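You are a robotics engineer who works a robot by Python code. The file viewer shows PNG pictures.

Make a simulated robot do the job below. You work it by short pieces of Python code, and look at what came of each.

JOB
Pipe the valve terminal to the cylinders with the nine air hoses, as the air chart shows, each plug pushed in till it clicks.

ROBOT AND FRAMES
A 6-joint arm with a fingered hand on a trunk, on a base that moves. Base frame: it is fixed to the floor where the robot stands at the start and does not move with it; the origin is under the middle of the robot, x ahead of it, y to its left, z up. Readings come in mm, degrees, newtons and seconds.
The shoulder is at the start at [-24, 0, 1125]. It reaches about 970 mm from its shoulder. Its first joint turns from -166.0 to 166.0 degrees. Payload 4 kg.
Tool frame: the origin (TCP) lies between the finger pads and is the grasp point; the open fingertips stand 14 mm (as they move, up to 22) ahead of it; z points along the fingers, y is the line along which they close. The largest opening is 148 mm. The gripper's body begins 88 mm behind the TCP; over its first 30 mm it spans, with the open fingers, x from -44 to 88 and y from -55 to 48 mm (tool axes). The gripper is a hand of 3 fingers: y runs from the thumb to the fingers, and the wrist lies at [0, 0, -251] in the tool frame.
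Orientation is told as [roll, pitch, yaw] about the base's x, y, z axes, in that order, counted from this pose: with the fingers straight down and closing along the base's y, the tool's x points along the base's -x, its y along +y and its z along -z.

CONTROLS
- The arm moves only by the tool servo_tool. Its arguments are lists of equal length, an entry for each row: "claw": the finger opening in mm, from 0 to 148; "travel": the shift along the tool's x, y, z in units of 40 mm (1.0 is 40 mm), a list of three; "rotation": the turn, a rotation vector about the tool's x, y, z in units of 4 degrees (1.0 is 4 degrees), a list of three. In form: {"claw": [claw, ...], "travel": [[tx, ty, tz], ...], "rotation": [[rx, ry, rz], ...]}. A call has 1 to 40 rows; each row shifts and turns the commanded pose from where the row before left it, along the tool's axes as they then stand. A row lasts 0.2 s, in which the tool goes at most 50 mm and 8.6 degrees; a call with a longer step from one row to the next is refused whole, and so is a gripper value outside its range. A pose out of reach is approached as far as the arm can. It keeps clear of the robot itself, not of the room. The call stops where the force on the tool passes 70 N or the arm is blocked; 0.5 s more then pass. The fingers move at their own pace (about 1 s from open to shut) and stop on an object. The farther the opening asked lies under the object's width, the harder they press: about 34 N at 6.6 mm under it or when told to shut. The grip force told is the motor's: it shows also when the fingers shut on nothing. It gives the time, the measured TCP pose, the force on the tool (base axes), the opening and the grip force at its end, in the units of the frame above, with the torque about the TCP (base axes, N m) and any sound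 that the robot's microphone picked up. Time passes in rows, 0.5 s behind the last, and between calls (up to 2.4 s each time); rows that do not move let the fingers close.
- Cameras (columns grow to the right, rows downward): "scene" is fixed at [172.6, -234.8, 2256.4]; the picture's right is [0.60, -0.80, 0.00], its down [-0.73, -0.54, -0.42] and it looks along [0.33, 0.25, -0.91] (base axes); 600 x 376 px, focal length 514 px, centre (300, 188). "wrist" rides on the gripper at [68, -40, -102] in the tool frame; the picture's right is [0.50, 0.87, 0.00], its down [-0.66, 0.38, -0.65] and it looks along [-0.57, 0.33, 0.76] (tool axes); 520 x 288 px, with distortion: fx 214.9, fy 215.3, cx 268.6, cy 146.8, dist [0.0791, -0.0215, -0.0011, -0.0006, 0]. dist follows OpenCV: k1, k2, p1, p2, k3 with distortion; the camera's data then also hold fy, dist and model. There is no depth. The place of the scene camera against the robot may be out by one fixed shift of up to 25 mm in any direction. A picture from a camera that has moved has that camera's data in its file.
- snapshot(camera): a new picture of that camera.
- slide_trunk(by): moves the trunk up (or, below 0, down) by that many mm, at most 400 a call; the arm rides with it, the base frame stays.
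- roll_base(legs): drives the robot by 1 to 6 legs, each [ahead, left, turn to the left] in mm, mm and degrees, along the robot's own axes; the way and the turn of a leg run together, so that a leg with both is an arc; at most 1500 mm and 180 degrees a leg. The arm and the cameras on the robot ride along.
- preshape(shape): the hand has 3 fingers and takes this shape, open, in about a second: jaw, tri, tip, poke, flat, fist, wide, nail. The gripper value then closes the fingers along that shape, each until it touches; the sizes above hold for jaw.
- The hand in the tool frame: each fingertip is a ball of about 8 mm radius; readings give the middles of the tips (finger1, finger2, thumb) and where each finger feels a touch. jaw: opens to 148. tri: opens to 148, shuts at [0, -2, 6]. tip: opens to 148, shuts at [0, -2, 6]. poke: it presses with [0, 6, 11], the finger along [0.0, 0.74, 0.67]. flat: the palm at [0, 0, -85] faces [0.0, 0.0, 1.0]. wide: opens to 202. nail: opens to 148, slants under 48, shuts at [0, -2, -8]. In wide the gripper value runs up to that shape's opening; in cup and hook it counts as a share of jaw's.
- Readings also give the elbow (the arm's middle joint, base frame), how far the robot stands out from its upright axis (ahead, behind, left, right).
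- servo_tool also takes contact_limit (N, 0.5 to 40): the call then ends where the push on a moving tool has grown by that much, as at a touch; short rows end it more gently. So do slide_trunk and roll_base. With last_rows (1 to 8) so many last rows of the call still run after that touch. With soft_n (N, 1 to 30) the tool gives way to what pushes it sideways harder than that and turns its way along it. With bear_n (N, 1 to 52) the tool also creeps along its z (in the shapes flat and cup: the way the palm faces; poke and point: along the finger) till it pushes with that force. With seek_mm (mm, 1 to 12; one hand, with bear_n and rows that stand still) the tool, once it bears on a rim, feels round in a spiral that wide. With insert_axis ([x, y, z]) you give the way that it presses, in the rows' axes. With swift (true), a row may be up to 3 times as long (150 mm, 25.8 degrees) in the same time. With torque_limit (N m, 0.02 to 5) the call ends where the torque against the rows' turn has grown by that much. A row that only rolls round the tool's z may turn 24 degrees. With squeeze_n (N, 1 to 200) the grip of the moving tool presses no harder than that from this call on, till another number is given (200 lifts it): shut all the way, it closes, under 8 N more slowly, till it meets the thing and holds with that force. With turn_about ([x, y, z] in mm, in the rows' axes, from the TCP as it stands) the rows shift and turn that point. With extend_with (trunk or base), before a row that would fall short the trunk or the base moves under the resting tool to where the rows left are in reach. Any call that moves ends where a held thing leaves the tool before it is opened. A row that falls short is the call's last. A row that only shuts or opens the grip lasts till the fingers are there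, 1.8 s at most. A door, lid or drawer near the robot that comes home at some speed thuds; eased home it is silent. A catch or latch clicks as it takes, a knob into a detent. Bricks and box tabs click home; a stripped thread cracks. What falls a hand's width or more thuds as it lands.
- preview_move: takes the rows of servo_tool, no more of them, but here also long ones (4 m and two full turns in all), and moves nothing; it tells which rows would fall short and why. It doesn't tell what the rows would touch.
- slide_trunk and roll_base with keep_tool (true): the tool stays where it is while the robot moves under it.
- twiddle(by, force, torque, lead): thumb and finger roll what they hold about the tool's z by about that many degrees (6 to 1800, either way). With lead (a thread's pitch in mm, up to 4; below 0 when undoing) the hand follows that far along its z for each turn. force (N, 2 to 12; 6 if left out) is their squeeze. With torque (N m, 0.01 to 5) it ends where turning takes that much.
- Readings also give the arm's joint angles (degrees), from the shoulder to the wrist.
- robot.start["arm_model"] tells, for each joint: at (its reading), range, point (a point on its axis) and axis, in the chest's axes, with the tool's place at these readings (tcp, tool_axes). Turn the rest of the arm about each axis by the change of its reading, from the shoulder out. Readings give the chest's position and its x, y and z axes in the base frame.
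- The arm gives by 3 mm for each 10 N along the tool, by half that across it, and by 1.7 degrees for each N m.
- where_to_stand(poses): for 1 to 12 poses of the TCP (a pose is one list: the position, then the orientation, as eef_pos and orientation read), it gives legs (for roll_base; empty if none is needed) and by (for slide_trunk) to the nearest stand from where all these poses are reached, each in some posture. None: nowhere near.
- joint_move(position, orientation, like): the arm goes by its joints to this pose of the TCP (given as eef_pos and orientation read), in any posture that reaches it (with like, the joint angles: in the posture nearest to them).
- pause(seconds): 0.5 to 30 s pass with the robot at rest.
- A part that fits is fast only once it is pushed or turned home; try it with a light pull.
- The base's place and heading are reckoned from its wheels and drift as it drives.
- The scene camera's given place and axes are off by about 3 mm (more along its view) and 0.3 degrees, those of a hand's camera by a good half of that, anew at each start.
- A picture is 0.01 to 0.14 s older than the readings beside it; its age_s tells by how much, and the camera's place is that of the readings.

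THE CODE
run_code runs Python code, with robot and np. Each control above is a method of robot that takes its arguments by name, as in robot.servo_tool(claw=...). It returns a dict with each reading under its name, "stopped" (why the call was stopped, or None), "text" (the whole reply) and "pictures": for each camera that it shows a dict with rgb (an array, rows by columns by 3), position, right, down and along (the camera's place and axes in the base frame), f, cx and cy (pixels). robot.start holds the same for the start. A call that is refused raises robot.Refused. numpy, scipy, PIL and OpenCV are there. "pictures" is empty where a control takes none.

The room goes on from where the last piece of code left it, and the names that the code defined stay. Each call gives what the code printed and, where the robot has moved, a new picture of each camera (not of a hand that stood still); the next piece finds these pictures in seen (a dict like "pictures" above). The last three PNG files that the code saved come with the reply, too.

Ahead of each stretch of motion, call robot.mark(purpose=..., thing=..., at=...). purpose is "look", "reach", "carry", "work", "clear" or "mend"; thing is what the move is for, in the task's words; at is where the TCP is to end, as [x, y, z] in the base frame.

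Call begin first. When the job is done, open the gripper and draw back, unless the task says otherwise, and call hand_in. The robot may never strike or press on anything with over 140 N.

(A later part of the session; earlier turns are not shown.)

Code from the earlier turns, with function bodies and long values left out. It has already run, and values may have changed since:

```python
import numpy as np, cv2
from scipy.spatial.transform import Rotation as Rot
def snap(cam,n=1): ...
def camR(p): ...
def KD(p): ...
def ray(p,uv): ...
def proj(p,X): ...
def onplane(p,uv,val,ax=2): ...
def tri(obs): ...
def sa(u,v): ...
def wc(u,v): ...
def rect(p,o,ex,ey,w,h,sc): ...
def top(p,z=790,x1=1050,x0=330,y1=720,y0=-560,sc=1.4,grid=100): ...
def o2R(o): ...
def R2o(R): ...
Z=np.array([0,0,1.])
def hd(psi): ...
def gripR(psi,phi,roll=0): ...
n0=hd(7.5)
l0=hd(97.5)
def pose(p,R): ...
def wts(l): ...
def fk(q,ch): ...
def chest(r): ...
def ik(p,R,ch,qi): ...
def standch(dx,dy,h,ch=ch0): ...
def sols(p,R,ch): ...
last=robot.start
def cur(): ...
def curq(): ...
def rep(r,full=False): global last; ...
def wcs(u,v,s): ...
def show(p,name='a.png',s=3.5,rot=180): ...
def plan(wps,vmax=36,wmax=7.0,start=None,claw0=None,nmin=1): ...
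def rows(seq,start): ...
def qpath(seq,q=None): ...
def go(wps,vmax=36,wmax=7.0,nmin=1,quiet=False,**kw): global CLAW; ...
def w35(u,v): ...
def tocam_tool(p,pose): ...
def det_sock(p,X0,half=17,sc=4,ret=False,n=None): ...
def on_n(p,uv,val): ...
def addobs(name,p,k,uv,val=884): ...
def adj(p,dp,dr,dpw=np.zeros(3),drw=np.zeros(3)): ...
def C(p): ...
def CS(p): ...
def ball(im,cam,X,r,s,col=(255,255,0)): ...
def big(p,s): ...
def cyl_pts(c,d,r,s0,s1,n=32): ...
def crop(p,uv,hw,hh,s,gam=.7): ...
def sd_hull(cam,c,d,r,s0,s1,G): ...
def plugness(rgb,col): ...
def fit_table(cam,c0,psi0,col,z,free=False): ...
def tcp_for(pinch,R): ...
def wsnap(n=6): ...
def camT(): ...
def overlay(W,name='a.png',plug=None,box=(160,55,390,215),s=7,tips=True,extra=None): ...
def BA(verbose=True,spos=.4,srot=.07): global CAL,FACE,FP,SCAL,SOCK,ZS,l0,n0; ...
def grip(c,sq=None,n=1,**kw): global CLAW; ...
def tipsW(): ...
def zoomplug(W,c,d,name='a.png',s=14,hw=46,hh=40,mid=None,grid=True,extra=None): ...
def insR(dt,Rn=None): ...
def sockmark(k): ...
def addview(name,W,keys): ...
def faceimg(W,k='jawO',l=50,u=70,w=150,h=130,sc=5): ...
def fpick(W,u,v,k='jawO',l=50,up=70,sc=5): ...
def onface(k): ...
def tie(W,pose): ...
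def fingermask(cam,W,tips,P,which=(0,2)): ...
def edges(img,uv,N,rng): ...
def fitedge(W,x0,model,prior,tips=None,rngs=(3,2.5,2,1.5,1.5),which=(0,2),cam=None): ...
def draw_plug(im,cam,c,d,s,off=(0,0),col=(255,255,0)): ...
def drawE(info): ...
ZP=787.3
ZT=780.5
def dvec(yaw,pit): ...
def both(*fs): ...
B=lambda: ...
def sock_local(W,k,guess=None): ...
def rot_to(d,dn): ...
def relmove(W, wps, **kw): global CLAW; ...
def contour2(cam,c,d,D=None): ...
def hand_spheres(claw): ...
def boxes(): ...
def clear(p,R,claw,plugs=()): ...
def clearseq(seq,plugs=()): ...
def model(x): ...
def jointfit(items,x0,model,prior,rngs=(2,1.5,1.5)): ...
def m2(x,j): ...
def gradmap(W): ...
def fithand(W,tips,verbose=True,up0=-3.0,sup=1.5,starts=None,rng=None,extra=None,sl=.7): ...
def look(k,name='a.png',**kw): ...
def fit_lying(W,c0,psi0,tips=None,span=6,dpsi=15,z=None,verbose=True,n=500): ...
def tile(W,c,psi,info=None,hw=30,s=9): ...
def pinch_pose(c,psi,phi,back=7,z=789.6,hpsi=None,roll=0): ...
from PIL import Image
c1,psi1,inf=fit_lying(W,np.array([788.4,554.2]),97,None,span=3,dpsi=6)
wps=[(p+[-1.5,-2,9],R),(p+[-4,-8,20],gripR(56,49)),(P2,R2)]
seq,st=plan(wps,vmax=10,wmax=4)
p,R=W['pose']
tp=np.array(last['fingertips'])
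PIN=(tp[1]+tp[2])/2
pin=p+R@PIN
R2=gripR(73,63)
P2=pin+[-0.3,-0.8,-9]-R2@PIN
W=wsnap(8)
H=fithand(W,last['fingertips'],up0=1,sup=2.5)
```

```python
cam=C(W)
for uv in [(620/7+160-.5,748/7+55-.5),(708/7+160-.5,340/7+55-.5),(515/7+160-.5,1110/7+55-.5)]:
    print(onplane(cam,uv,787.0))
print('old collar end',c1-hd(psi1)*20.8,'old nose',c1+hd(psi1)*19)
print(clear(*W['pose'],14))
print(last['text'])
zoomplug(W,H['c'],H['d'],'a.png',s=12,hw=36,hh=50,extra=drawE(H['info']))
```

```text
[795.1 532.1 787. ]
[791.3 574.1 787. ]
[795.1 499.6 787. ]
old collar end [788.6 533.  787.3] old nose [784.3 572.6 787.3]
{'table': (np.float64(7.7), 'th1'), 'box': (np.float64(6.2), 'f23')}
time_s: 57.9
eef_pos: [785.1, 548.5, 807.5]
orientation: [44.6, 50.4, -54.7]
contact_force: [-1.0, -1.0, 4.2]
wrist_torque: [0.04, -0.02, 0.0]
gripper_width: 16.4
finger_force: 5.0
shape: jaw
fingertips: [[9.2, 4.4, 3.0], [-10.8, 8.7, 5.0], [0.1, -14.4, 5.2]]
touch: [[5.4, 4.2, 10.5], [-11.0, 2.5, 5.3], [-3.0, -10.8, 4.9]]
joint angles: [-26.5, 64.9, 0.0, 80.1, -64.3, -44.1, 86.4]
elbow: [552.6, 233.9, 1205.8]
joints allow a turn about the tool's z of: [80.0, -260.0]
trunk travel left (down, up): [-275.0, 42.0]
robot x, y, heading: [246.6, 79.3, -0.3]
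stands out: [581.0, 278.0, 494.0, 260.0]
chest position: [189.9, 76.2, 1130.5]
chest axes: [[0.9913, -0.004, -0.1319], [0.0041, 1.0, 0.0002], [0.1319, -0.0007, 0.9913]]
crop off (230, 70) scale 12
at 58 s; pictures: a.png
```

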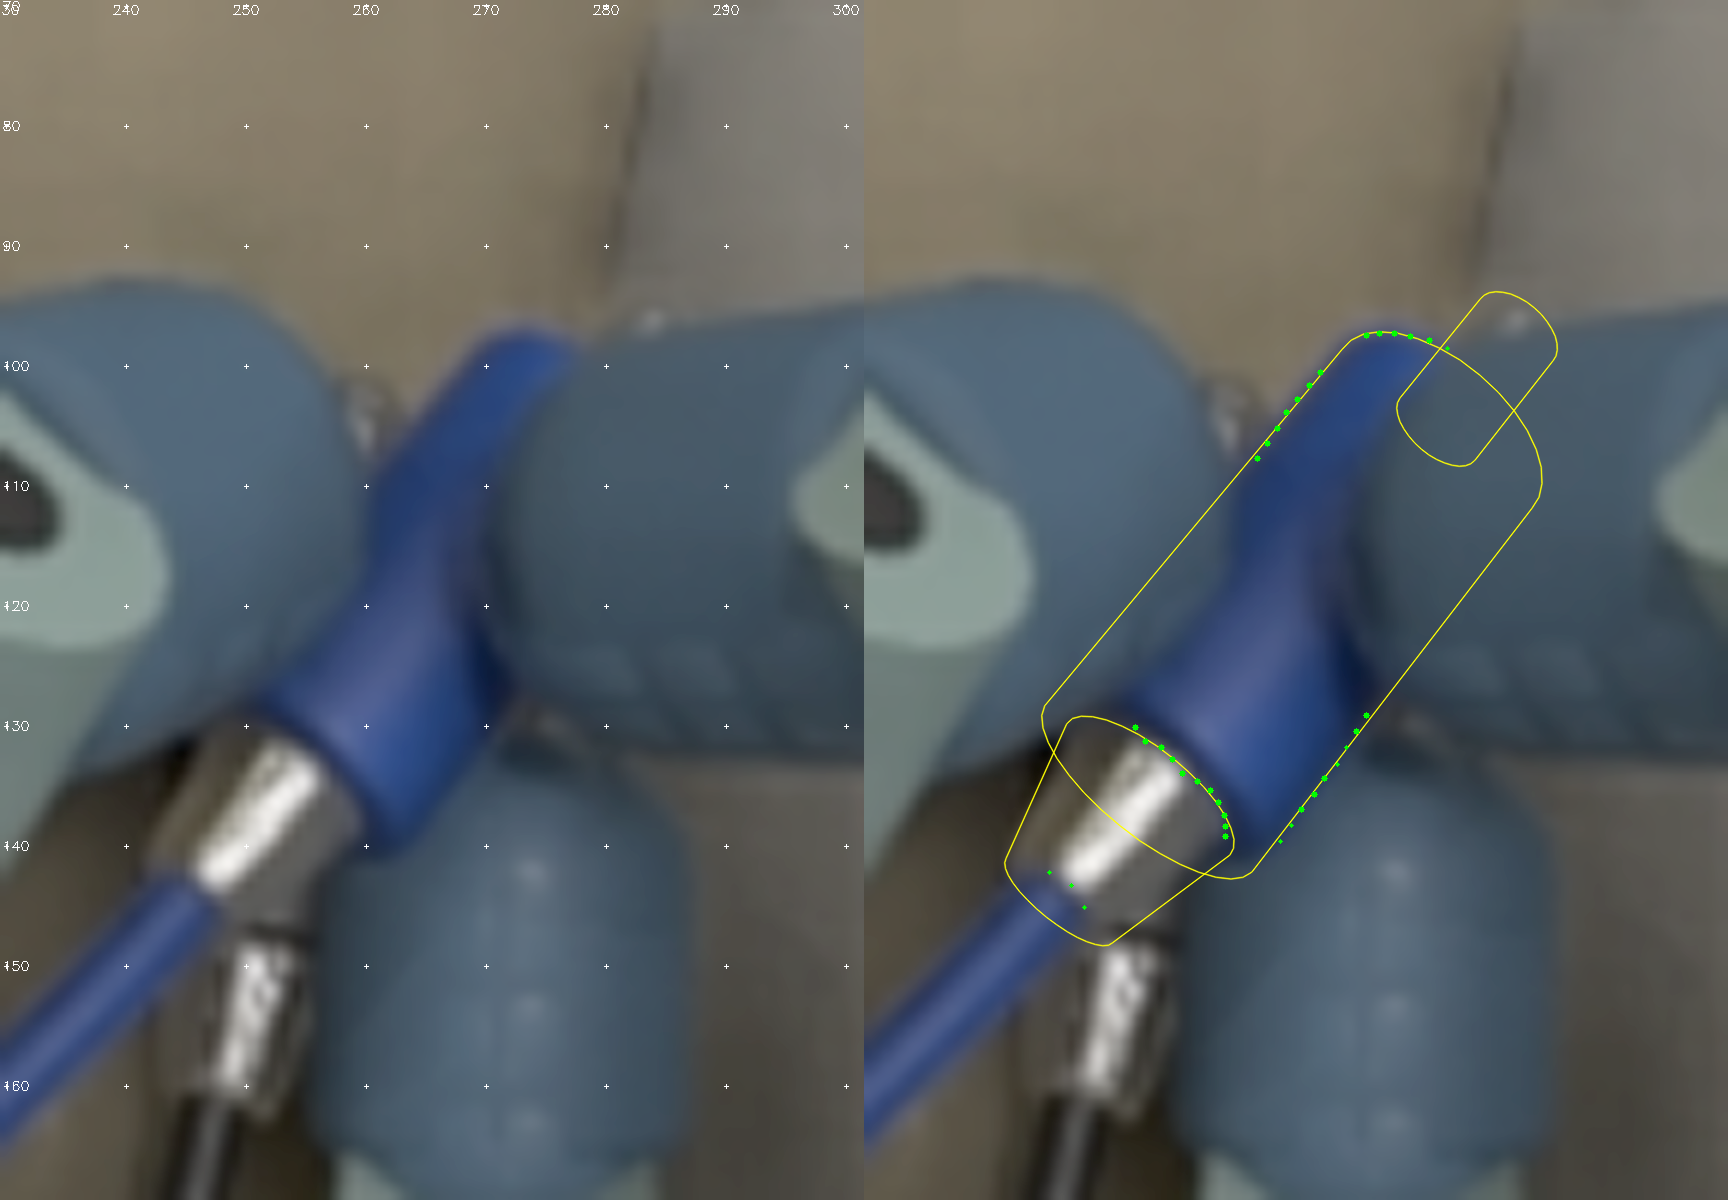

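```python
c1=np.array([793.1,553.6,ZP]); psi1=95.2
Lk=lambda k:SOCK[k]@l0
V=n0*FACE+l0*(Lk('jawS')-37)+Z*889.5; print(V,SOCK['jawS'],SOCK['jawO'])
def boxmark(a,c,m=37):
    def f(im,cam,s,off=(0,0)):
        P=lambda n,l,z:n0*(FACE+n)+l0*l+Z*z
        l1,l2=Lk(a)+m,Lk(c)-m
        for A,Bq in [(P(0,l1,ZT),P(0,l1,889.5)),(P(0,l2,ZT),P(0,l2,889.5)),(P(0,l1,889.5),P(0,l2,889.5)),(P(0,l1,ZT),P(0,l2,ZT)),(P(0,l2,889.5),P(60,l2,889.5))]:
            t=np.linspace(0,1,30)[:,None]; uv=(proj(cam,A+t*(Bq-A))+.5-np.array(off))*s-.5
            cv2.polylines(im,[np.round(uv*4).astype(np.int32)],False,(255,80,80),1,cv2.LINE_AA,2)
    return f
overlay(W,'a.png',box=(230,0,520,288),s=4,tips=False,extra=both(boxmark('jawO','jawS'),sockmark('jawO'),sockmark('jawS')))
p,R=W['pose']; tp=np.array(last['fingertips']); PIN=(tp[1]+tp[2])/2
def at(pin,hp,phi,roll=0):
    R=gripR(hp,phi,roll); return (np.array(pin,float)-R@PIN,R)
pin0=p+R@PIN
wps=[at(pin0+[-1,0,10],72,62),at(V-n0*34+l0*28-Z*35,62,62),at(V-n0*24+l0*0+Z*8,55,65),at(V-hd(52.5)*3+Z*15,52.5,66)]
seq,st=plan(wps,vmax=18,wmax=4); print(clearseq(seq,[(c1,hd(psi1))]),len(seq)); print(qpath(seq)[0].round())
for P,Rr,c in seq:
    nose=P+Rr@(H['ct']+H['dt']*21.3); print(np.round([nose@n0-FACE,nose@l0-V@l0,nose[2]],1),end=' ')
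```

```text
[829.1 493.9 889.5] [824.3 530.6 830. ] [817.1 585.3 830. ]
{'table': (17.9, 'th0', 0), 'box': (4.5, 'f21', 8), 'p0': (4.9, 'f20', 0)} 10
[[-27.  63.  82. -63. -42.  86.]
 [-28.  60.  86. -57. -41.  83.]
 [-27.  58.  90. -53. -41.  81.]
 [-27.  55.  93. -50. -41.  79.]
 [-27.  53.  95. -46. -41.  77.]
 [-26.  51.  98. -43. -42.  76.]
 [-26.  49. 100. -41. -42.  74.]
 [-26.  48. 100. -37. -42.  73.]
 [-26.  49.  98. -36. -42.  74.]
 [-26.  49.  97. -36. -41.  74.]]
[-24.5  86.9 814.3] [-22.9  80.1 829.7] [-21.2  68.2 842.1] [-19.2  55.7 854. ] [-17.   45.  867.6] [-14.8  34.5 881.6] [-11.   24.6 895.7] [  0.1  19.3 907.6] [ 11.8  17.8 910.9] [ 16.9  17.3 911.8]
at 58 s; pictures: a.png
```

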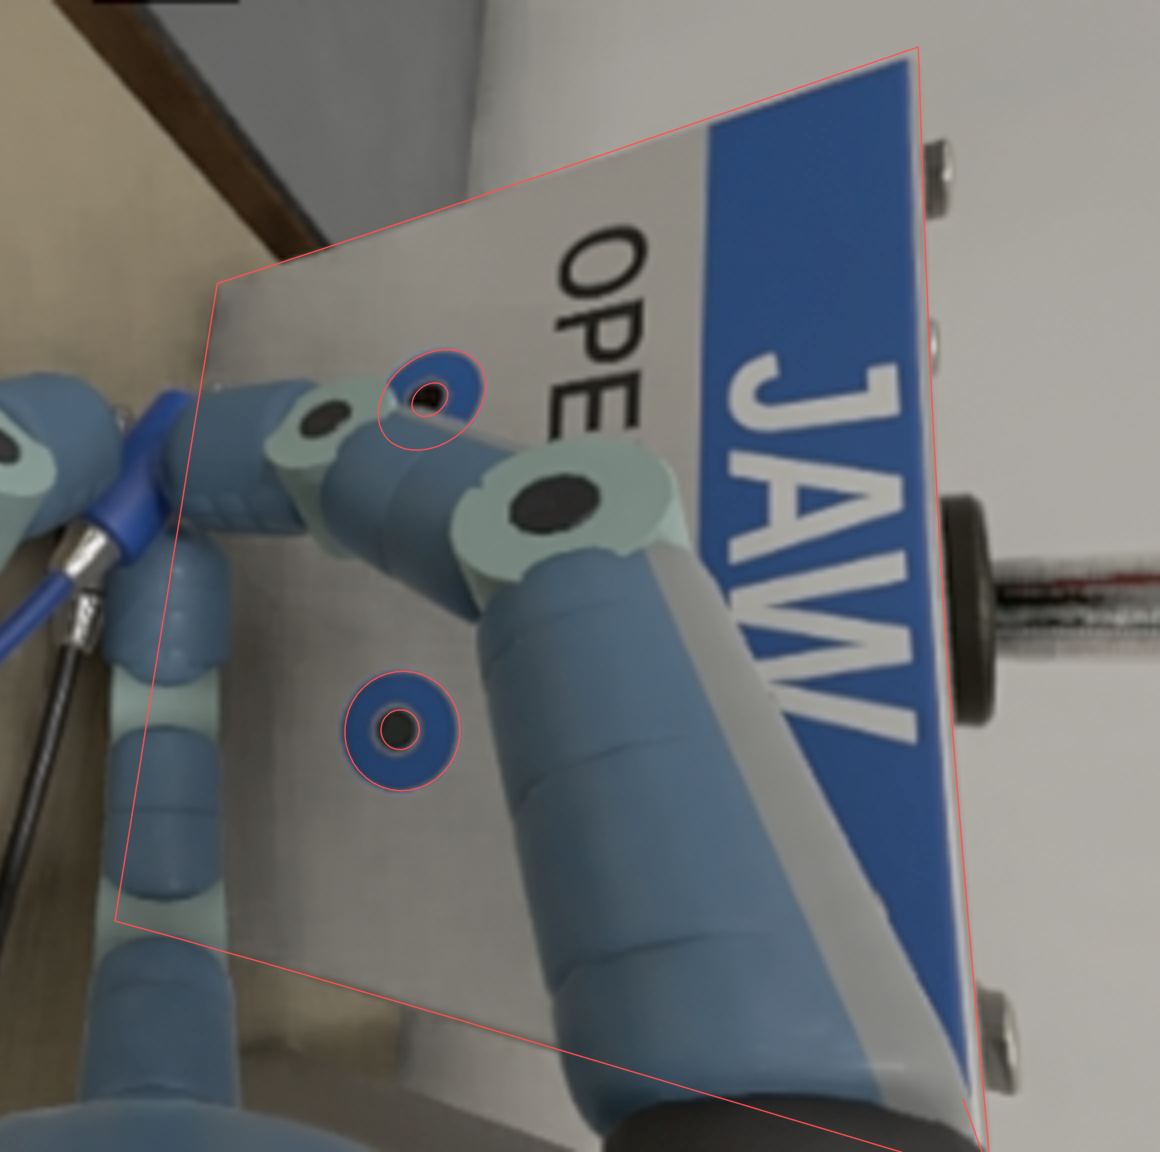

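```python
wps=[at(pin0+[-1,0,10],72,62),at(V-n0*36+l0*28-Z*35,62,62),at(V-n0*26+l0*0+Z*10,55,65),at(V-hd(52.5)*4+Z*16,52.5,66)]
robot.mark(purpose='carry',thing='blue hose plug, to the corner of the JAW cylinder to seat it in the fingers',at=[float(x) for x in wps[-1][0]])
go(wps,vmax=16,wmax=4)
W=wsnap(8); H=fithand(W,last['fingertips'],up0=-1,sup=2); print(H['c'],H['d'],tipsW())
overlay(W,'a.png',plug=(H['c'],H['d']),box=(130,0,400,200),s=6,tips=False,extra=both(boxmark('jawO','jawS'),boxmark('liftU','liftD')))
```

```text
t 60.7 p [826.7, 489.8, 911.7] o [48.3, 52.3, -72.7] F [-0.3, 0.4, 0.7] w 17.7 ff 3.1 tips [[10.0, 6.0, 3.0], [-13.2, 8.7, 4.6], [0.1, -14.4, 5.2]] q [-26.  49.   0.  98. -36. -41.  74.] stop None ['touch: [-, [-11.1, 3.0, 5.8], [-3.6, -10.0, 5.2]]', "joints allow a turn about the tool's z of: [100.0, -240.0]"]
  err [ 1.6  0.7 -1.4] [ 0.  0. -0.] rows 11
hand fit [ahead,left,up,yaw,pitch] [ 7.3 -0.  -2.3 -3.5  8.7] sd [0.4 0.5 0.9 0.9 1. ] score 26.1
[832.3 495.8 903.5] [0.6 0.7 0.3] [[831.4 495.6 921.1]
 [838.7 482.2 903.4]
 [817.9 498.9 903.1]]
at 61 s; pictures: scene, wrist, a.png
```

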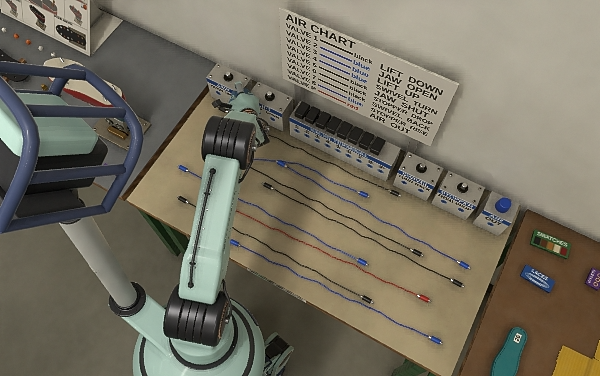

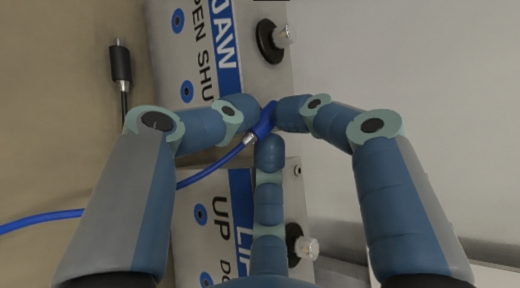

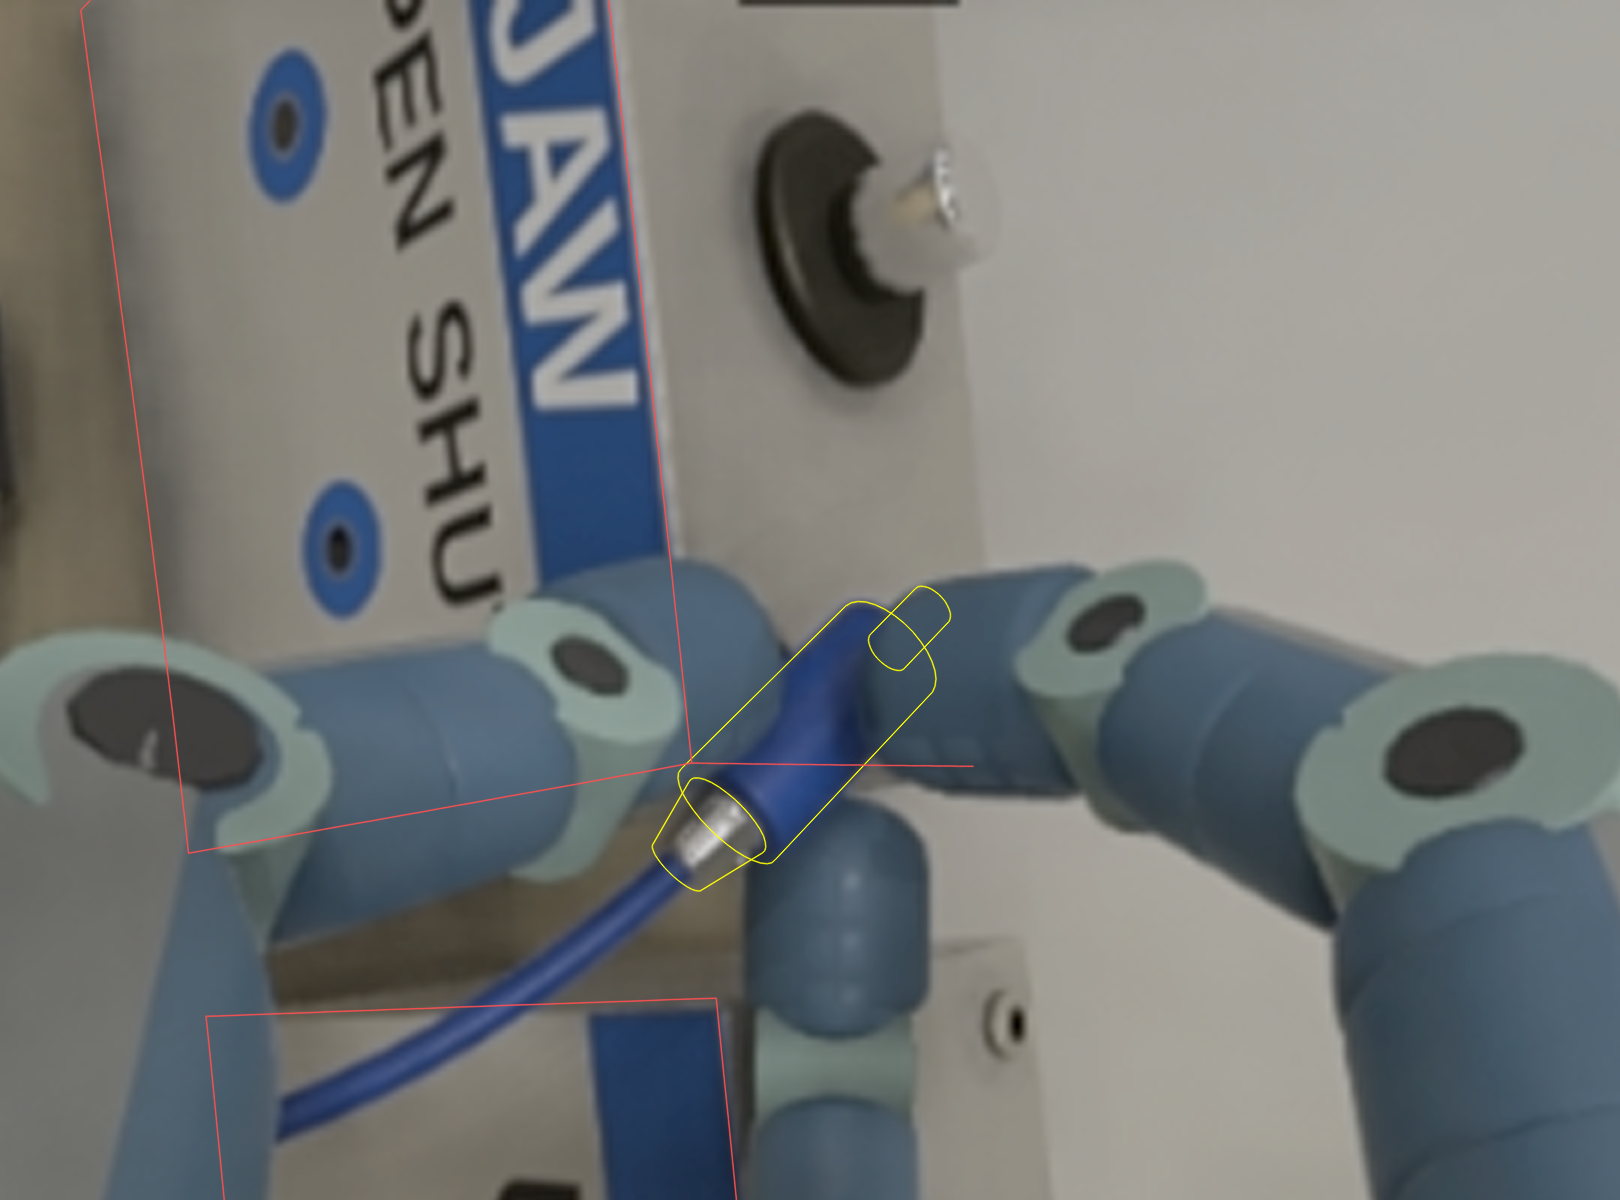

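```python
cam=C(W)
# face-plane and top-plane rectifications with ticks
def rectface(W,l1,l2,z1,z2,sc=8,n=0):
    im=rect(C(W),n0*(FACE+n)+l0*l1+Z*z1,-l0,-Z,l1-l2,z1-z2,sc); im=np.clip((im/255.)**.8*255,0,255).astype(np.uint8).copy()
    for l in range(int(np.ceil(l2/10))*10,int(l1),10):
        cv2.putText(im,str(l),(int((l1-l)*sc)-14,12),0,.4,(255,255,0),1)
        for z in range(int(np.ceil(z2/10))*10,int(z1),10): cv2.drawMarker(im,(int((l1-l)*sc),int((z1-z)*sc)),(255,255,0),0,5,1)
    for z in range(int(np.ceil(z2/10))*10,int(z1),10): cv2.putText(im,str(z),(2,int((z1-z)*sc)+4),0,.4,(255,255,0),1)
    return im
print(Lk('jawO'),Lk('jawS'),Lk('liftU'),V@l0)
Image.fromarray(rectface(W,520,300,905,770,7)).save('a.png')
im=rect(cam,n0*(FACE+90)+l0*440+Z*890,-l0,-n0,110,110,9).copy()
for l in range(340,440,10):
    cv2.putText(im,str(l),(int((440-l)*9)-14,12),0,.4,(255,255,0),1)
    for n in range(-10,90,10): cv2.drawMarker(im,(int((440-l)*9),int((90-n)*9)),(255,255,0),0,5,1); cv2.putText(im,str(n),(2,int((90-n)*9)+4),0,.4,(255,255,0),1)
Image.fromarray(np.clip((im/255.)**.8*255,0,255).astype(np.uint8)).save('b.png')
```

```text
474.04307390253865 418.89810806369337 319.0006344673844 381.89810806369337
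at 61 s; pictures: a.png, b.png
```

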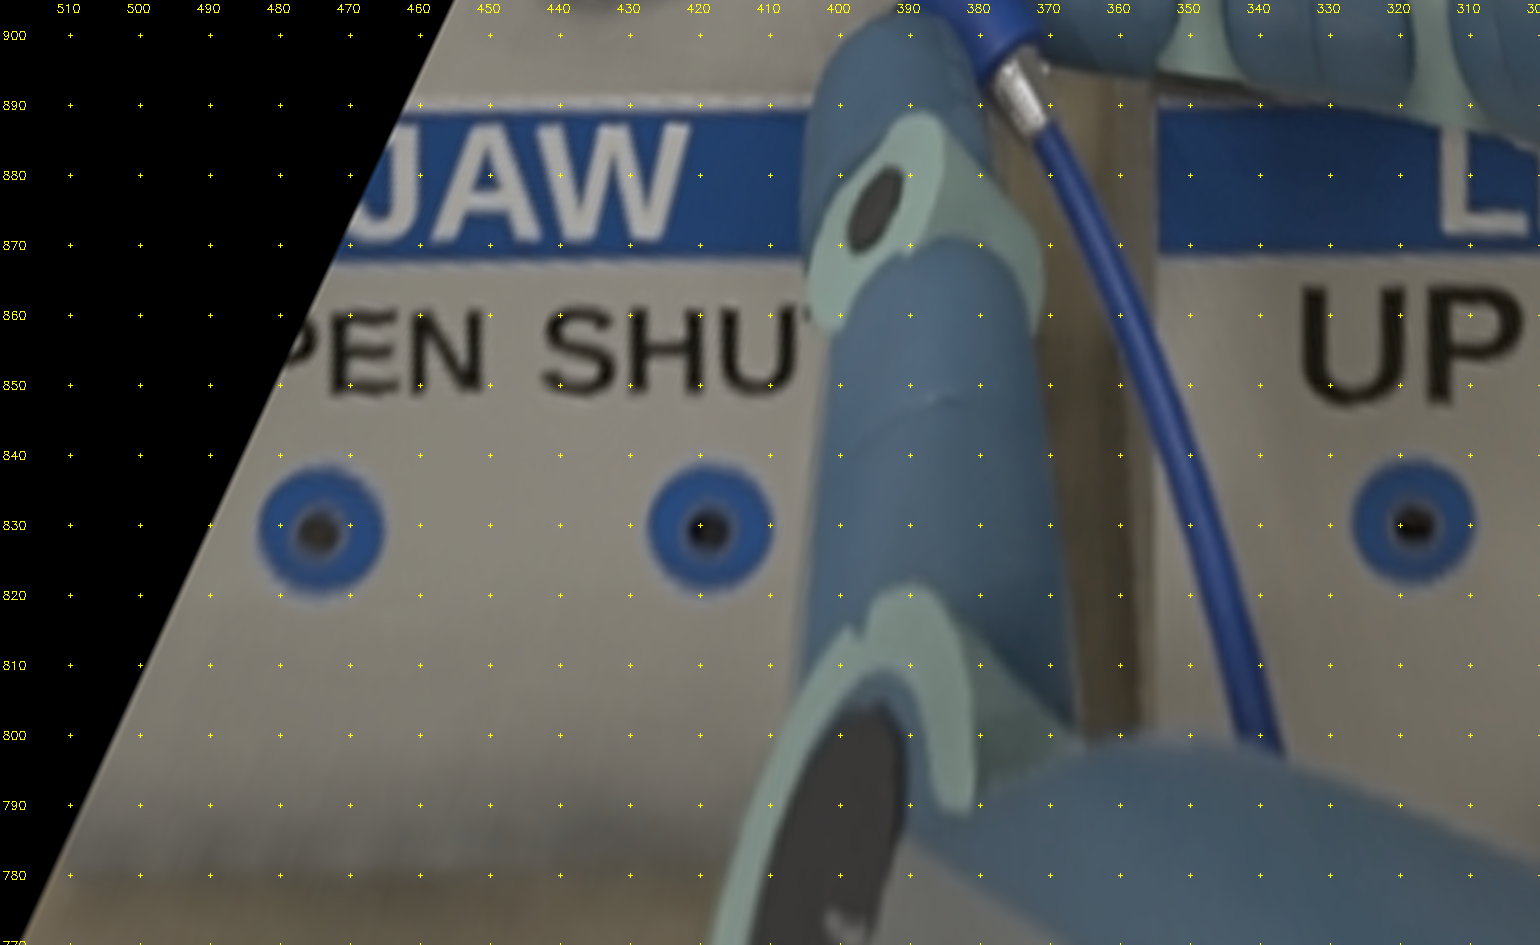

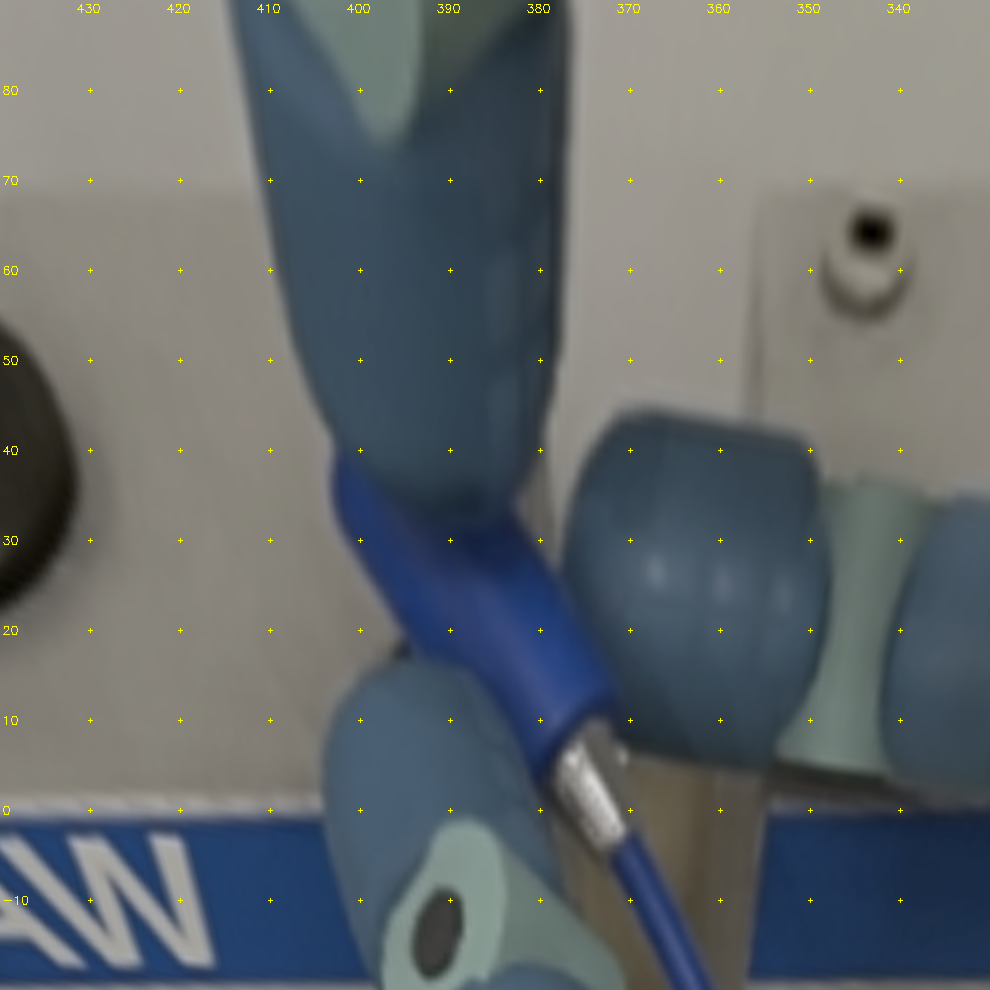

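```python
p,R=W['pose']; tp=np.array(last['fingertips']); PIN=(tp[1]+tp[2])/2; pin=p+R@PIN; print(pin)
wps=[at(pin+[0,0,-4.5],52.5,67),at(pin+hd(51)*1.8+[0,0,-12.5],52.5,78)]
robot.mark(purpose='work',thing='blue hose plug: seat it between the three fingertips',at=[float(x) for x in wps[-1][0]])
relmove(W,wps,vmax=2.5,wmax=2.5,contact_limit=14)
W=wsnap(8); H=fithand(W,last['fingertips'],up0=2,sup=2.5); print(H['c'],H['d'],tipsW())
zoomplug(W,H['c'],H['d'],'a.png',s=12,hw=36,hh=44,extra=drawE(H['info']))
```

```text
[827.3 490.1 903.2]
t 62.7 p [826.3, 488.6, 906.7] o [62.2, 55.3, -61.8] F [-0.4, 0.0, 4.7] w 15.6 ff 2.8 tips [[11.4, 6.2, 3.9], [-6.9, 9.7, 3.9], [0.1, -14.4, 5.2]] q [-26.  53.   0.  98. -31. -54.  67.] stop stopped in row 8: the force on the tool changed by as much as was asked; the commanded pose now lies on the row's line, as far along as the tool got ['touch: [-, [-37.3, 16.8, -20.8], [-3.4, -9.7, 6.7]]', "joints allow a turn about the tool's z of: [100.0, -240.0]", "stopped in row 8: the force on the tool changed by as much as was asked; the commanded pose now lies on the row's line, as far along as the tool got"]
hand fit [ahead,left,up,yaw,pitch] [ 6.7 -0.3 -3.   2.1  2.8] sd [0.6 0.6 0.8 0.9 0.9] score 29.5
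[832.  496.5 901.3] [0.5 0.8 0.4] [[830.2 494.7 918.2]
 [837.8 484.  904.9]
 [818.5 498.6 898.2]]
crop off (229, 75) scale 12
at 63 s; pictures: scene, wrist, a.png
```

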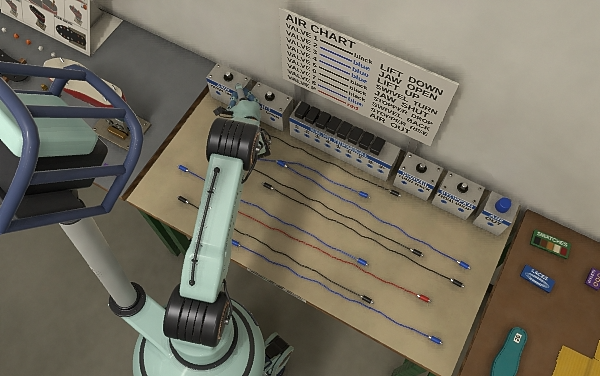

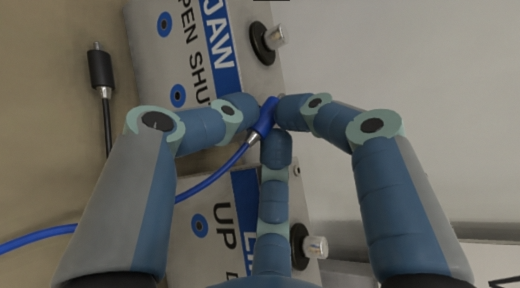

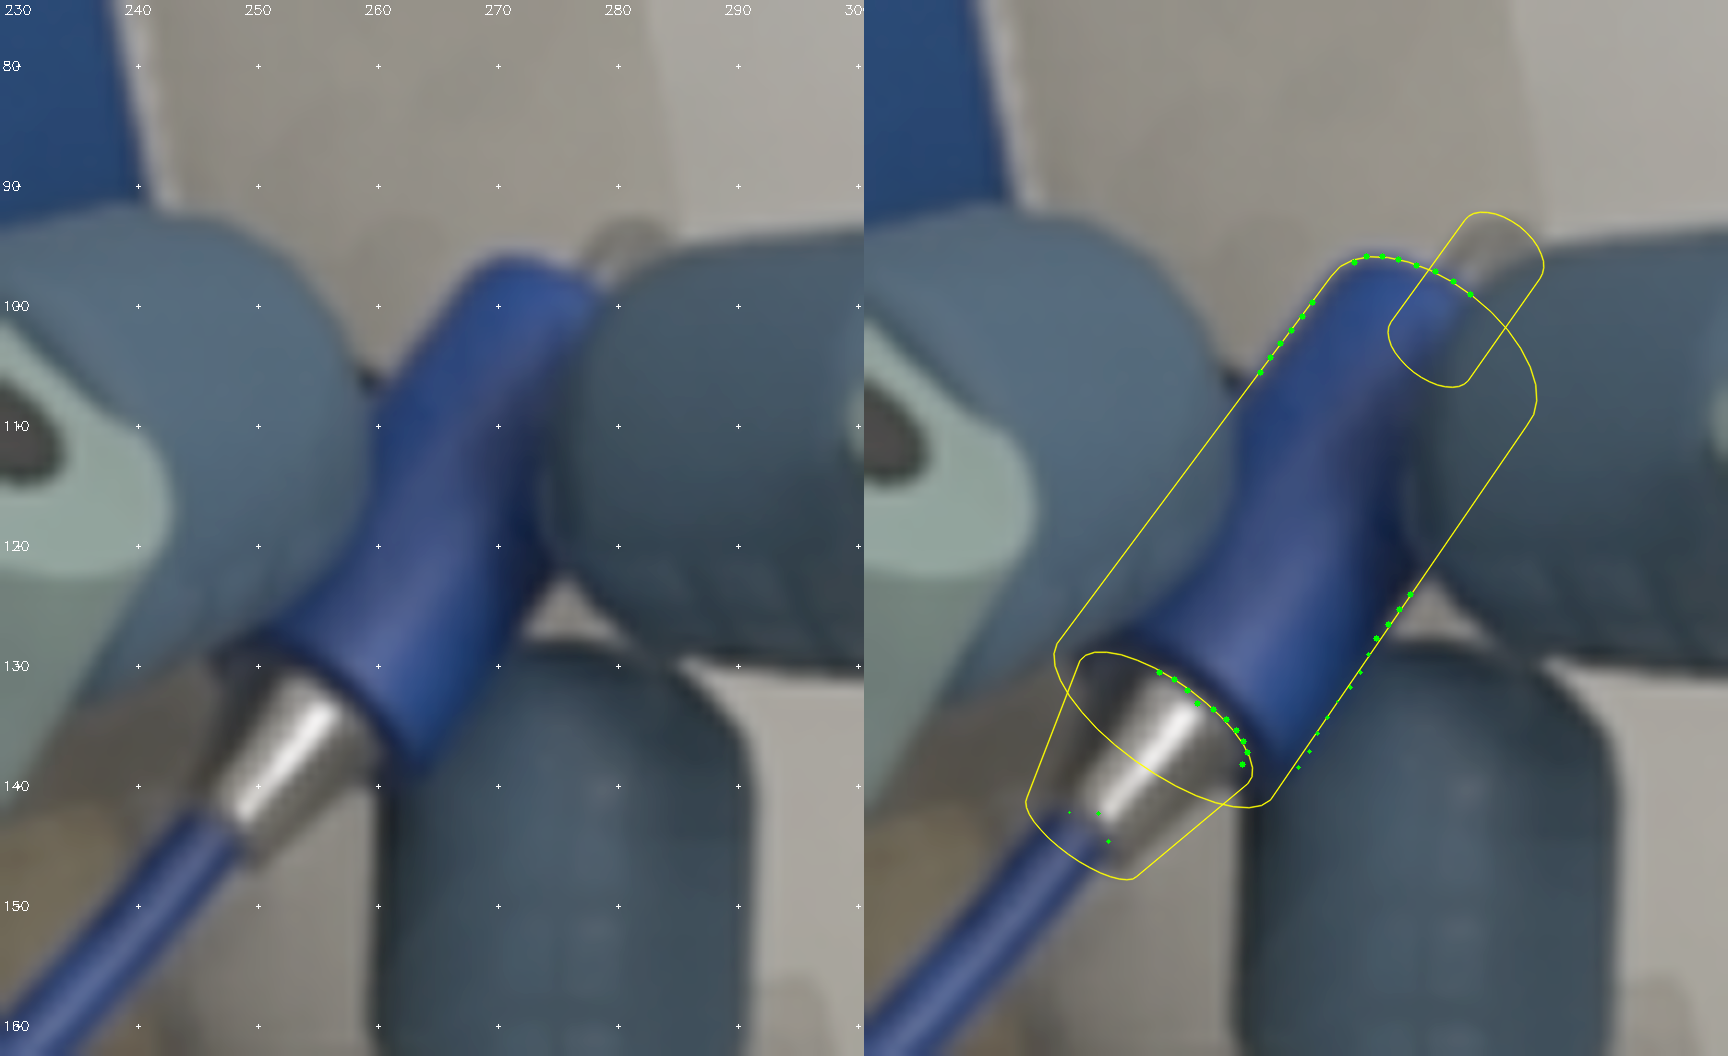

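```python
def boxes():
    L=lambda k:SOCK[k]@l0
    b=[(L('jawO')+39,L('jawS')-39.2,0,890.3)]+[(L(a)+37,L(c)-37,0,890.3) for a,c in [('liftU','liftD'),('swT','swB'),('stR','stD')]]
    b+=[(L('v1')+26,L('vP')-28,0,890.3),(L('v1')+17,L('v8')-17,6,922),(L('out')+42,L('out')-42,0,890.3),(L('out')+20,L('out')-20,20,925),(360,-200,88,1260)]
    for a,c in [('jawO','jawS'),('liftU','liftD'),('swT','swB'),('stR','stD')]: m=(L(a)+L(c))/2; b.append((m+17,m-17,25,925))
    return b
def clear2(p,R,claw):
    S,N=hand_spheres(claw); X=S[:,:3]@R.T+p; r=S[:,3]; n=X@n0-FACE; l=X@l0; out=[]
    for l1,l2,nn,zt in boxes()[:2]:
        q=np.stack([nn-n,np.maximum(l-l1,l2-l),X[:,2]-zt],1); d=np.linalg.norm(np.maximum(q,0),axis=1)+np.minimum(q.max(1),0)-r
        for f in ('f2','th'):
            m=np.array([a.startswith(f) for a in N]); out.append(round(float(d[m].min()),1))
    return out
print('now',clear2(*W['pose'],13), W['pose'][0])
V=n0*FACE+l0*379.7+Z*890.3
PIN=np.array([-6.2,-3.3,5.])
for hp in (52.5,58,64,70):
  for phi in (50,58,66,74):
    print(hp,phi,[ (ro,clear2(*at(V+Z*1.6-hd(hp)*.5,hp,phi,ro),13)) for ro in (0,-10,-20)])
```

```text
now [3.9, 3.9, -2.7, 25.2] [825.7 488.  906.6]
52.5 50 [(0, [0.1, 0.4, -3.4, 24.9]), (-10, [0.5, 0.1, -0.3, 24.7]), (-20, [1.1, -0.4, 2.8, 24.3])]
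52.5 58 [(0, [-0.0, 0.3, -4.9, 24.8]), (-10, [0.4, 0.1, -1.9, 24.6]), (-20, [1.1, -0.4, 1.2, 24.0])]
52.5 66 [(0, [-0.1, 0.3, -6.9, 24.7]), (-10, [0.4, 0.0, -3.5, 24.5]), (-20, [1.0, -0.5, -0.4, 23.8])]
52.5 74 [(0, [-0.1, 0.2, -9.5, 24.7]), (-10, [0.4, -0.0, -5.5, 24.4]), (-20, [1.0, -0.5, -2.2, 23.6])]
58 50 [(0, [-0.8, 1.2, -3.1, 23.9]), (-10, [-0.4, 0.9, -0.1, 23.8]), (-20, [0.4, 0.4, 2.9, 23.3])]
58 58 [(0, [-0.9, 1.2, -4.8, 23.8]), (-10, [-0.4, 0.9, -1.7, 23.6]), (-20, [0.4, 0.3, 1.3, 23.1])]
58 66 [(0, [-1.0, 1.1, -6.9, 23.7]), (-10, [-0.4, 0.8, -3.5, 23.5]), (-20, [0.3, 0.3, -0.2, 22.9])]
58 74 [(0, [-1.0, 1.1, -11.9, 23.7]), (-10, [-0.5, 0.8, -6.3, 23.4]), (-20, [0.3, 0.3, -2.2, 22.6])]
64 50 [(0, [-1.9, 2.0, -2.8, 22.7]), (-10, [-1.3, 1.7, 0.3, 22.6]), (-20, [-0.4, 1.1, 3.2, 22.2])]
64 58 [(0, [-1.9, 2.0, -4.8, 22.6]), (-10, [-1.4, 1.7, -1.4, 22.5]), (-20, [-0.5, 1.1, 1.6, 21.9])]
64 66 [(0, [-2.0, 1.9, -6.9, 22.5]), (-10, [-1.4, 1.6, -3.5, 22.2]), (-20, [-0.5, 1.1, -0.2, 21.6])]
64 74 [(0, [-2.0, 1.9, -13.5, 22.4]), (-10, [-1.4, 1.6, -6.3, 22.1]), (-20, [-0.5, 1.1, -2.2, 21.3])]
70 50 [(0, [-3.0, 2.7, -2.6, 21.4]), (-10, [-2.3, 2.4, 0.8, 21.3]), (-20, [-1.2, 1.8, 3.6, 21.0])]
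70 58 [(0, [-3.1, 2.7, -4.7, 21.1]), (-10, [-2.4, 2.4, -1.3, 21.0]), (-20, [-1.3, 1.7, 2.0, 20.5])]
70 66 [(0, [-3.1, 2.7, -6.7, 21.0]), (-10, [-2.4, 2.3, -3.3, 20.8]), (-20, [-1.3, 1.7, -0.1, 20.1])]
70 74 [(0, [-3.2, 2.6, -13.5, 20.9]), (-10, [-2.4, 2.3, -6.3, 20.6]), (-20, [-1.2, 1.7, -2.1, 19.7])]
at 63 s; pictures: none, as the robot has not moved
```

```python
def frameP(psi,gam,rho):
    return (Rot.from_euler('z',psi,degrees=True)*Rot.from_euler('y',-gam,degrees=True)*Rot.from_euler('x',rho,degrees=True)).as_matrix()
def gripP(psi,gam,rho,phie): return frameP(psi,gam,rho)@gripR(0,phie)
BOLT=V+n0*10+l0*11.5
def sdbox(X,b):
    l1,l2,nn,zt=b; n=X@n0-FACE; l=X@l0; q=np.stack([nn-n,np.maximum(l-l1,l2-l),X[:,2]-zt],1); return np.linalg.norm(np.maximum(q,0),axis=1)+np.minimum(q.max(1),0)
def sdbolt(X,Bc):
    q=np.stack([np.linalg.norm((X-Bc)[:,:2],axis=1)-4.9,X[:,2]-Bc[2]-4.5],1); return np.linalg.norm(np.maximum(q,0),axis=1)+np.minimum(q.max(1),0)
S_,N_=hand_spheres(12.5); PINm=(S_[N_.index('f20'),:3]+S_[N_.index('th0'),:3])/2; print(PINm,S_[N_.index('f20')])
for al in (0,10,20,30):
 for gam in (0,8,15):
  o=[]
  for rho in (15,25,35,45):
    F=frameP(7.47+al,gam,rho); d,u=F[:,0],F[:,2]; e=1.; R=gripP(7.47+al,gam,rho,68)
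    pin=V+u*1.6-d*e; X=S_[:,:3]@R.T+pin-R@PINm
    ax=V+u*6.6+np.linspace(-7,19,27)[:,None]*d
    o.append([rho]+[round(float(x),1) for x in ((sdbox(X,boxes()[0])-S_[:,3]).min(),(sdbox(X,boxes()[1])-S_[:,3]).min(),(sdbolt(X,BOLT)-S_[:,3]).min(),sdbox(ax,boxes()[0]).min()-6.6,sdbolt(ax,BOLT).min()-6.6)])
  print(al,gam,o)
```

```text
[-6.2 -3.6  6. ] [-12.3   7.1   6.    8.6]
0 0 [[15, -3.8, 1.1, -2.5, -0.0, 1.9], [25, -1.9, 1.6, -2.1, -0.0, 2.9], [35, -0.2, 2.4, -1.2, -0.0, 3.8], [45, 1.3, 3.6, 0.0, -0.0, 4.7]]
0 8 [[15, -3.8, 0.9, -1.9, -0.0, 2.3], [25, -1.9, 1.2, -1.3, -0.0, 3.2], [35, -0.2, 1.9, -0.3, -0.0, 4.0], [45, 1.3, 3.0, 1.0, -0.0, 4.8]]
0 15 [[15, -3.8, 0.7, -1.3, -0.0, 2.9], [25, -1.9, 0.9, -0.6, -0.0, 3.7], [35, -0.2, 1.5, 0.5, -0.0, 4.4], [45, 1.3, 2.5, 1.7, -0.0, 5.0]]
10 0 [[15, -3.0, -1.0, -0.5, -0.2, 0.1], [25, -1.4, -0.6, -0.3, -0.6, 1.0], [35, 0.2, 0.3, 0.3, -1.2, 1.9], [45, 1.3, 1.6, 1.1, -1.8, 2.8]]
10 8 [[15, -2.8, -1.3, 0.1, -0.0, 0.7], [25, -1.1, -1.0, 0.5, -0.0, 1.5], [35, 0.4, -0.3, 1.2, -0.0, 2.3], [45, 1.1, 0.9, 2.1, -0.0, 2.9]]
10 15 [[15, -2.6, -1.5, 0.7, -0.0, 1.5], [25, -1.0, -1.4, 1.2, -0.0, 2.2], [35, 0.5, -0.8, 2.0, -0.0, 2.8], [45, 0.9, 0.3, 3.0, -0.0, 3.3]]
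20 0 [[15, -1.8, -3.9, 1.4, -0.2, -2.0], [25, -0.5, -3.4, 1.4, -0.6, -1.1], [35, 0.7, -2.3, 1.7, -1.2, -0.3], [45, 1.0, -1.0, 2.2, -1.9, 0.6]]
20 8 [[15, -1.5, -4.0, 2.0, -0.0, -1.0], [25, -0.2, -3.7, 2.2, -0.0, -0.3], [35, 1.1, -3.1, 2.7, -0.2, 0.3], [45, 0.6, -1.8, 3.3, -0.6, 0.8]]
20 15 [[15, -1.2, -4.2, 2.6, -0.0, 0.2], [25, 0.1, -4.3, 2.9, -0.0, 0.6], [35, 1.3, -3.7, 3.5, -0.0, 1.1], [45, 0.3, -2.4, 4.3, -0.1, 1.5]]
30 0 [[15, -0.5, -7.3, 3.2, -0.2, -4.0], [25, 0.4, -6.8, 3.1, -0.6, -3.4], [35, 1.4, -5.7, 3.1, -1.2, -2.6], [45, 0.4, -4.2, 3.4, -1.9, -1.9]]
30 8 [[15, -0.1, -7.5, 3.8, -0.0, -2.4], [25, 0.9, -7.1, 3.9, -0.1, -2.1], [35, 1.0, -6.0, 4.1, -0.5, -1.8], [45, -0.1, -4.9, 4.5, -1.0, -1.4]]
30 15 [[15, 0.2, -7.7, 4.3, -0.0, -0.9], [25, 1.2, -7.1, 4.6, -0.0, -0.7], [35, 0.7, -7.0, 5.0, -0.1, -0.6], [45, -0.6, -5.7, 5.5, -0.4, -0.5]]
at 63 s; pictures: none, as the robot has not moved
```

```python
p,R=W['pose']; PIN=np.array([-6.3,-2.9,4.9]); pin=p+R@PIN
def atR(pin,R): return (np.array(pin,float)-R@PIN,R)
F=frameP(7.47,0,43); d,lf,u=F.T
wps=[atR(pin+Z*6-hd(45)*3,gripP(50,0,2,73)),atR(V+Z*17-n0*8-l0*6,gripP(28,0,22,69)),atR(V+u*14-d*3,gripP(7.47,0,43,66))]
seq,st=plan(wps,vmax=10,wmax=6); 
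for P,Rr,c in seq:
    X=S_[:,:3]@Rr.T+P; ax=(H['ct']+np.linspace(-13,13,14)[:,None]*H['dt'])@Rr.T+P
    print([round(float(x),1) for x in ((sdbox(X,boxes()[0])-S_[:,3]).min(),(sdbox(X,boxes()[1])-S_[:,3]).min(),(sdbolt(X,BOLT)-S_[:,3]).min(),sdbox(ax,boxes()[0]).min()-6.6,sdbolt(ax,BOLT).min()-6.6)])
print(qpath(seq)[0].round(),qpath(seq)[1].max())
```

```text
[7.9, 2.3, 10.1, 6.6, 6.2]
[10.0, 3.6, 12.7, 9.4, 8.9]
[10.7, 3.8, 13.9, 10.6, 10.1]
[11.0, 4.1, 14.7, 11.4, 10.9]
[11.1, 4.4, 15.2, 11.9, 11.4]
[11.3, 4.5, 15.4, 12.2, 11.8]
[11.3, 4.2, 15.5, 12.3, 12.4]
[10.8, 3.2, 14.7, 11.6, 12.5]
[10.1, 1.5, 13.3, 10.4, 12.3]
[9.5, -0.5, 11.5, 8.8, 12.0]
[9.3, -1.8, 10.2, 7.7, 11.9]
[9.3, -2.3, 9.6, 7.2, 11.9]
[[-26.  52.  99. -30. -52.  69.]
 [-27.  51. 100. -26. -52.  72.]
 [-28.  51. 102. -20. -52.  74.]
 [-29.  50. 103. -15. -51.  76.]
 [-31.  50. 103. -10. -51.  78.]
 [-32.  49. 103.  -5. -50.  80.]
 [-33.  49. 104.  -0. -51.  83.]
 [-34.  50. 104.   4. -52.  86.]
 [-35.  51. 103.   8. -53.  89.]
 [-36.  51. 103.  12. -54.  92.]
 [-37.  52. 102.  15. -54.  94.]
 [-37.  52. 102.  16. -54.  95.]] 2.2393870334492474e-12
at 63 s; pictures: none, as the robot has not moved
```

```python
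V2=n0*FACE+l0*513.3+Z*890.3; BOLT2=V2+n0*10-l0*11.5
F=frameP(7.47,0,-43); d,lf,u=F.T
wps=[atR(pin+Z*6-hd(45)*4,gripP(51,0,-2,73)),atR(V+Z*18-n0*24+l0*40,gripP(36,0,-12,69)),atR(V2+Z*14-n0*18-l0*22,gripP(15,0,-34,66)),atR(V2+u*14.5-d*4,gripP(7.47,0,-43,65))]
seq,st=plan(wps,vmax=20,wmax=6); 
for P,Rr,c in seq:
    X=S_[:,:3]@Rr.T+P; ax=(H['ct']+np.linspace(-13,21,14)[:,None]*H['dt'])@Rr.T+P
    print([round(float(x),1) for x in (clear(P,Rr,13)['box'][0],(sdbolt(X,BOLT)-S_[:,3]).min(),(sdbolt(X,BOLT2)-S_[:,3]).min(),sdbox(ax,boxes()[0]).min()-6.6,sdbolt(ax,BOLT2).min()-6.6)])
print(qpath(seq)[0].round(),qpath(seq)[1].max())
```

```text
[5.2, 12.8, 105.2, 9.0, 96.3]
[9.8, 12.8, 98.5, 13.7, 89.5]
[14.1, 14.5, 85.2, 16.9, 75.7]
[17.5, 22.0, 71.1, 17.8, 61.5]
[18.3, 28.6, 59.3, 16.9, 50.3]
[18.5, 36.8, 48.1, 15.6, 39.5]
[18.4, 46.5, 37.3, 14.1, 28.9]
[15.9, 57.3, 27.4, 12.5, 18.6]
[13.2, 69.2, 19.1, 11.0, 10.0]
[10.3, 82.4, 14.6, 9.4, 5.9]
[4.7, 95.5, 13.1, 6.7, 5.3]
[7.5, 105.0, 10.0, 6.3, 10.1]
[9.9, 109.3, 10.3, 8.1, 13.2]
[[-26.  51. 100. -28. -52.  65.]
 [-30.  50. 103. -16. -50.  57.]
 [-35.  49. 103.  -3. -49.  48.]
 [-39.  50. 102.  10. -48.  39.]
 [-43.  51.  99.  22. -47.  29.]
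 [-46.  52.  95.  35. -47.  18.]
 [-49.  54.  90.  46. -48.   8.]
 [-52.  57.  84.  57. -50.  -3.]
 [-55.  61.  76.  67. -53. -14.]
 [-57.  66.  67.  75. -57. -24.]
 [-58.  72.  54.  83. -61. -36.]
 [-59.  78.  40.  89. -65. -47.]
 [-59.  83.  31.  91. -66. -53.]] 5.352852976691819e-12
at 63 s; pictures: none, as the robot has not moved
```

```python
robot.mark(purpose='carry',thing='blue hose plug, to the left edge of the JAW cylinder to seat it in the fingers',at=[float(x) for x in wps[-1][0]])
go(wps,vmax=20,wmax=6)
W=wsnap(8); H=fithand(W,last['fingertips'],up0=-2.5,sup=2); print(H['c'],H['d'],tipsW())
overlay(W,'a.png',plug=(H['c'],H['d']),box=(130,0,400,200),s=6,tips=False,extra=both(boxmark('jawO','jawS',39.2)))
```

```text
t 64.8 p [797.9, 552.2, 913.4] o [62.8, 36.9, -85.5] F [-0.2, -0.6, -0.4] w 13.6 ff 0.2 tips [[13.5, 7.5, 6.1], [-13.3, 8.5, 5.4], [0.6, -14.8, 5.8]] q [-47.  52.   0.  95.  35. -47.  19.] stop stopped in row 8: the held thing left the tool; the commanded pose is now the measured one ["joints allow a turn about the tool's z of: [150.0, -190.0]", 'stopped in row 8: the held thing left the tool; the commanded pose is now the measured one']
  err [ -6.5 -87.2   6.8] [24.1  5.8 22.6] rows 13
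hand fit [ahead,left,up,yaw,pitch] [ 3.6  0.2 -5.3  2.8 -8.6] sd [0.9 0.7 1.  1.2 1.1] score 13.5
[804.5 551.3 900.7] [0.8 0.5 0. ] [[806.1 561.3 924.6]
 [807.6 539.2 909.5]
 [795.5 562.  901.1]]
at 65 s; pictures: scene, wrist, a.png
```

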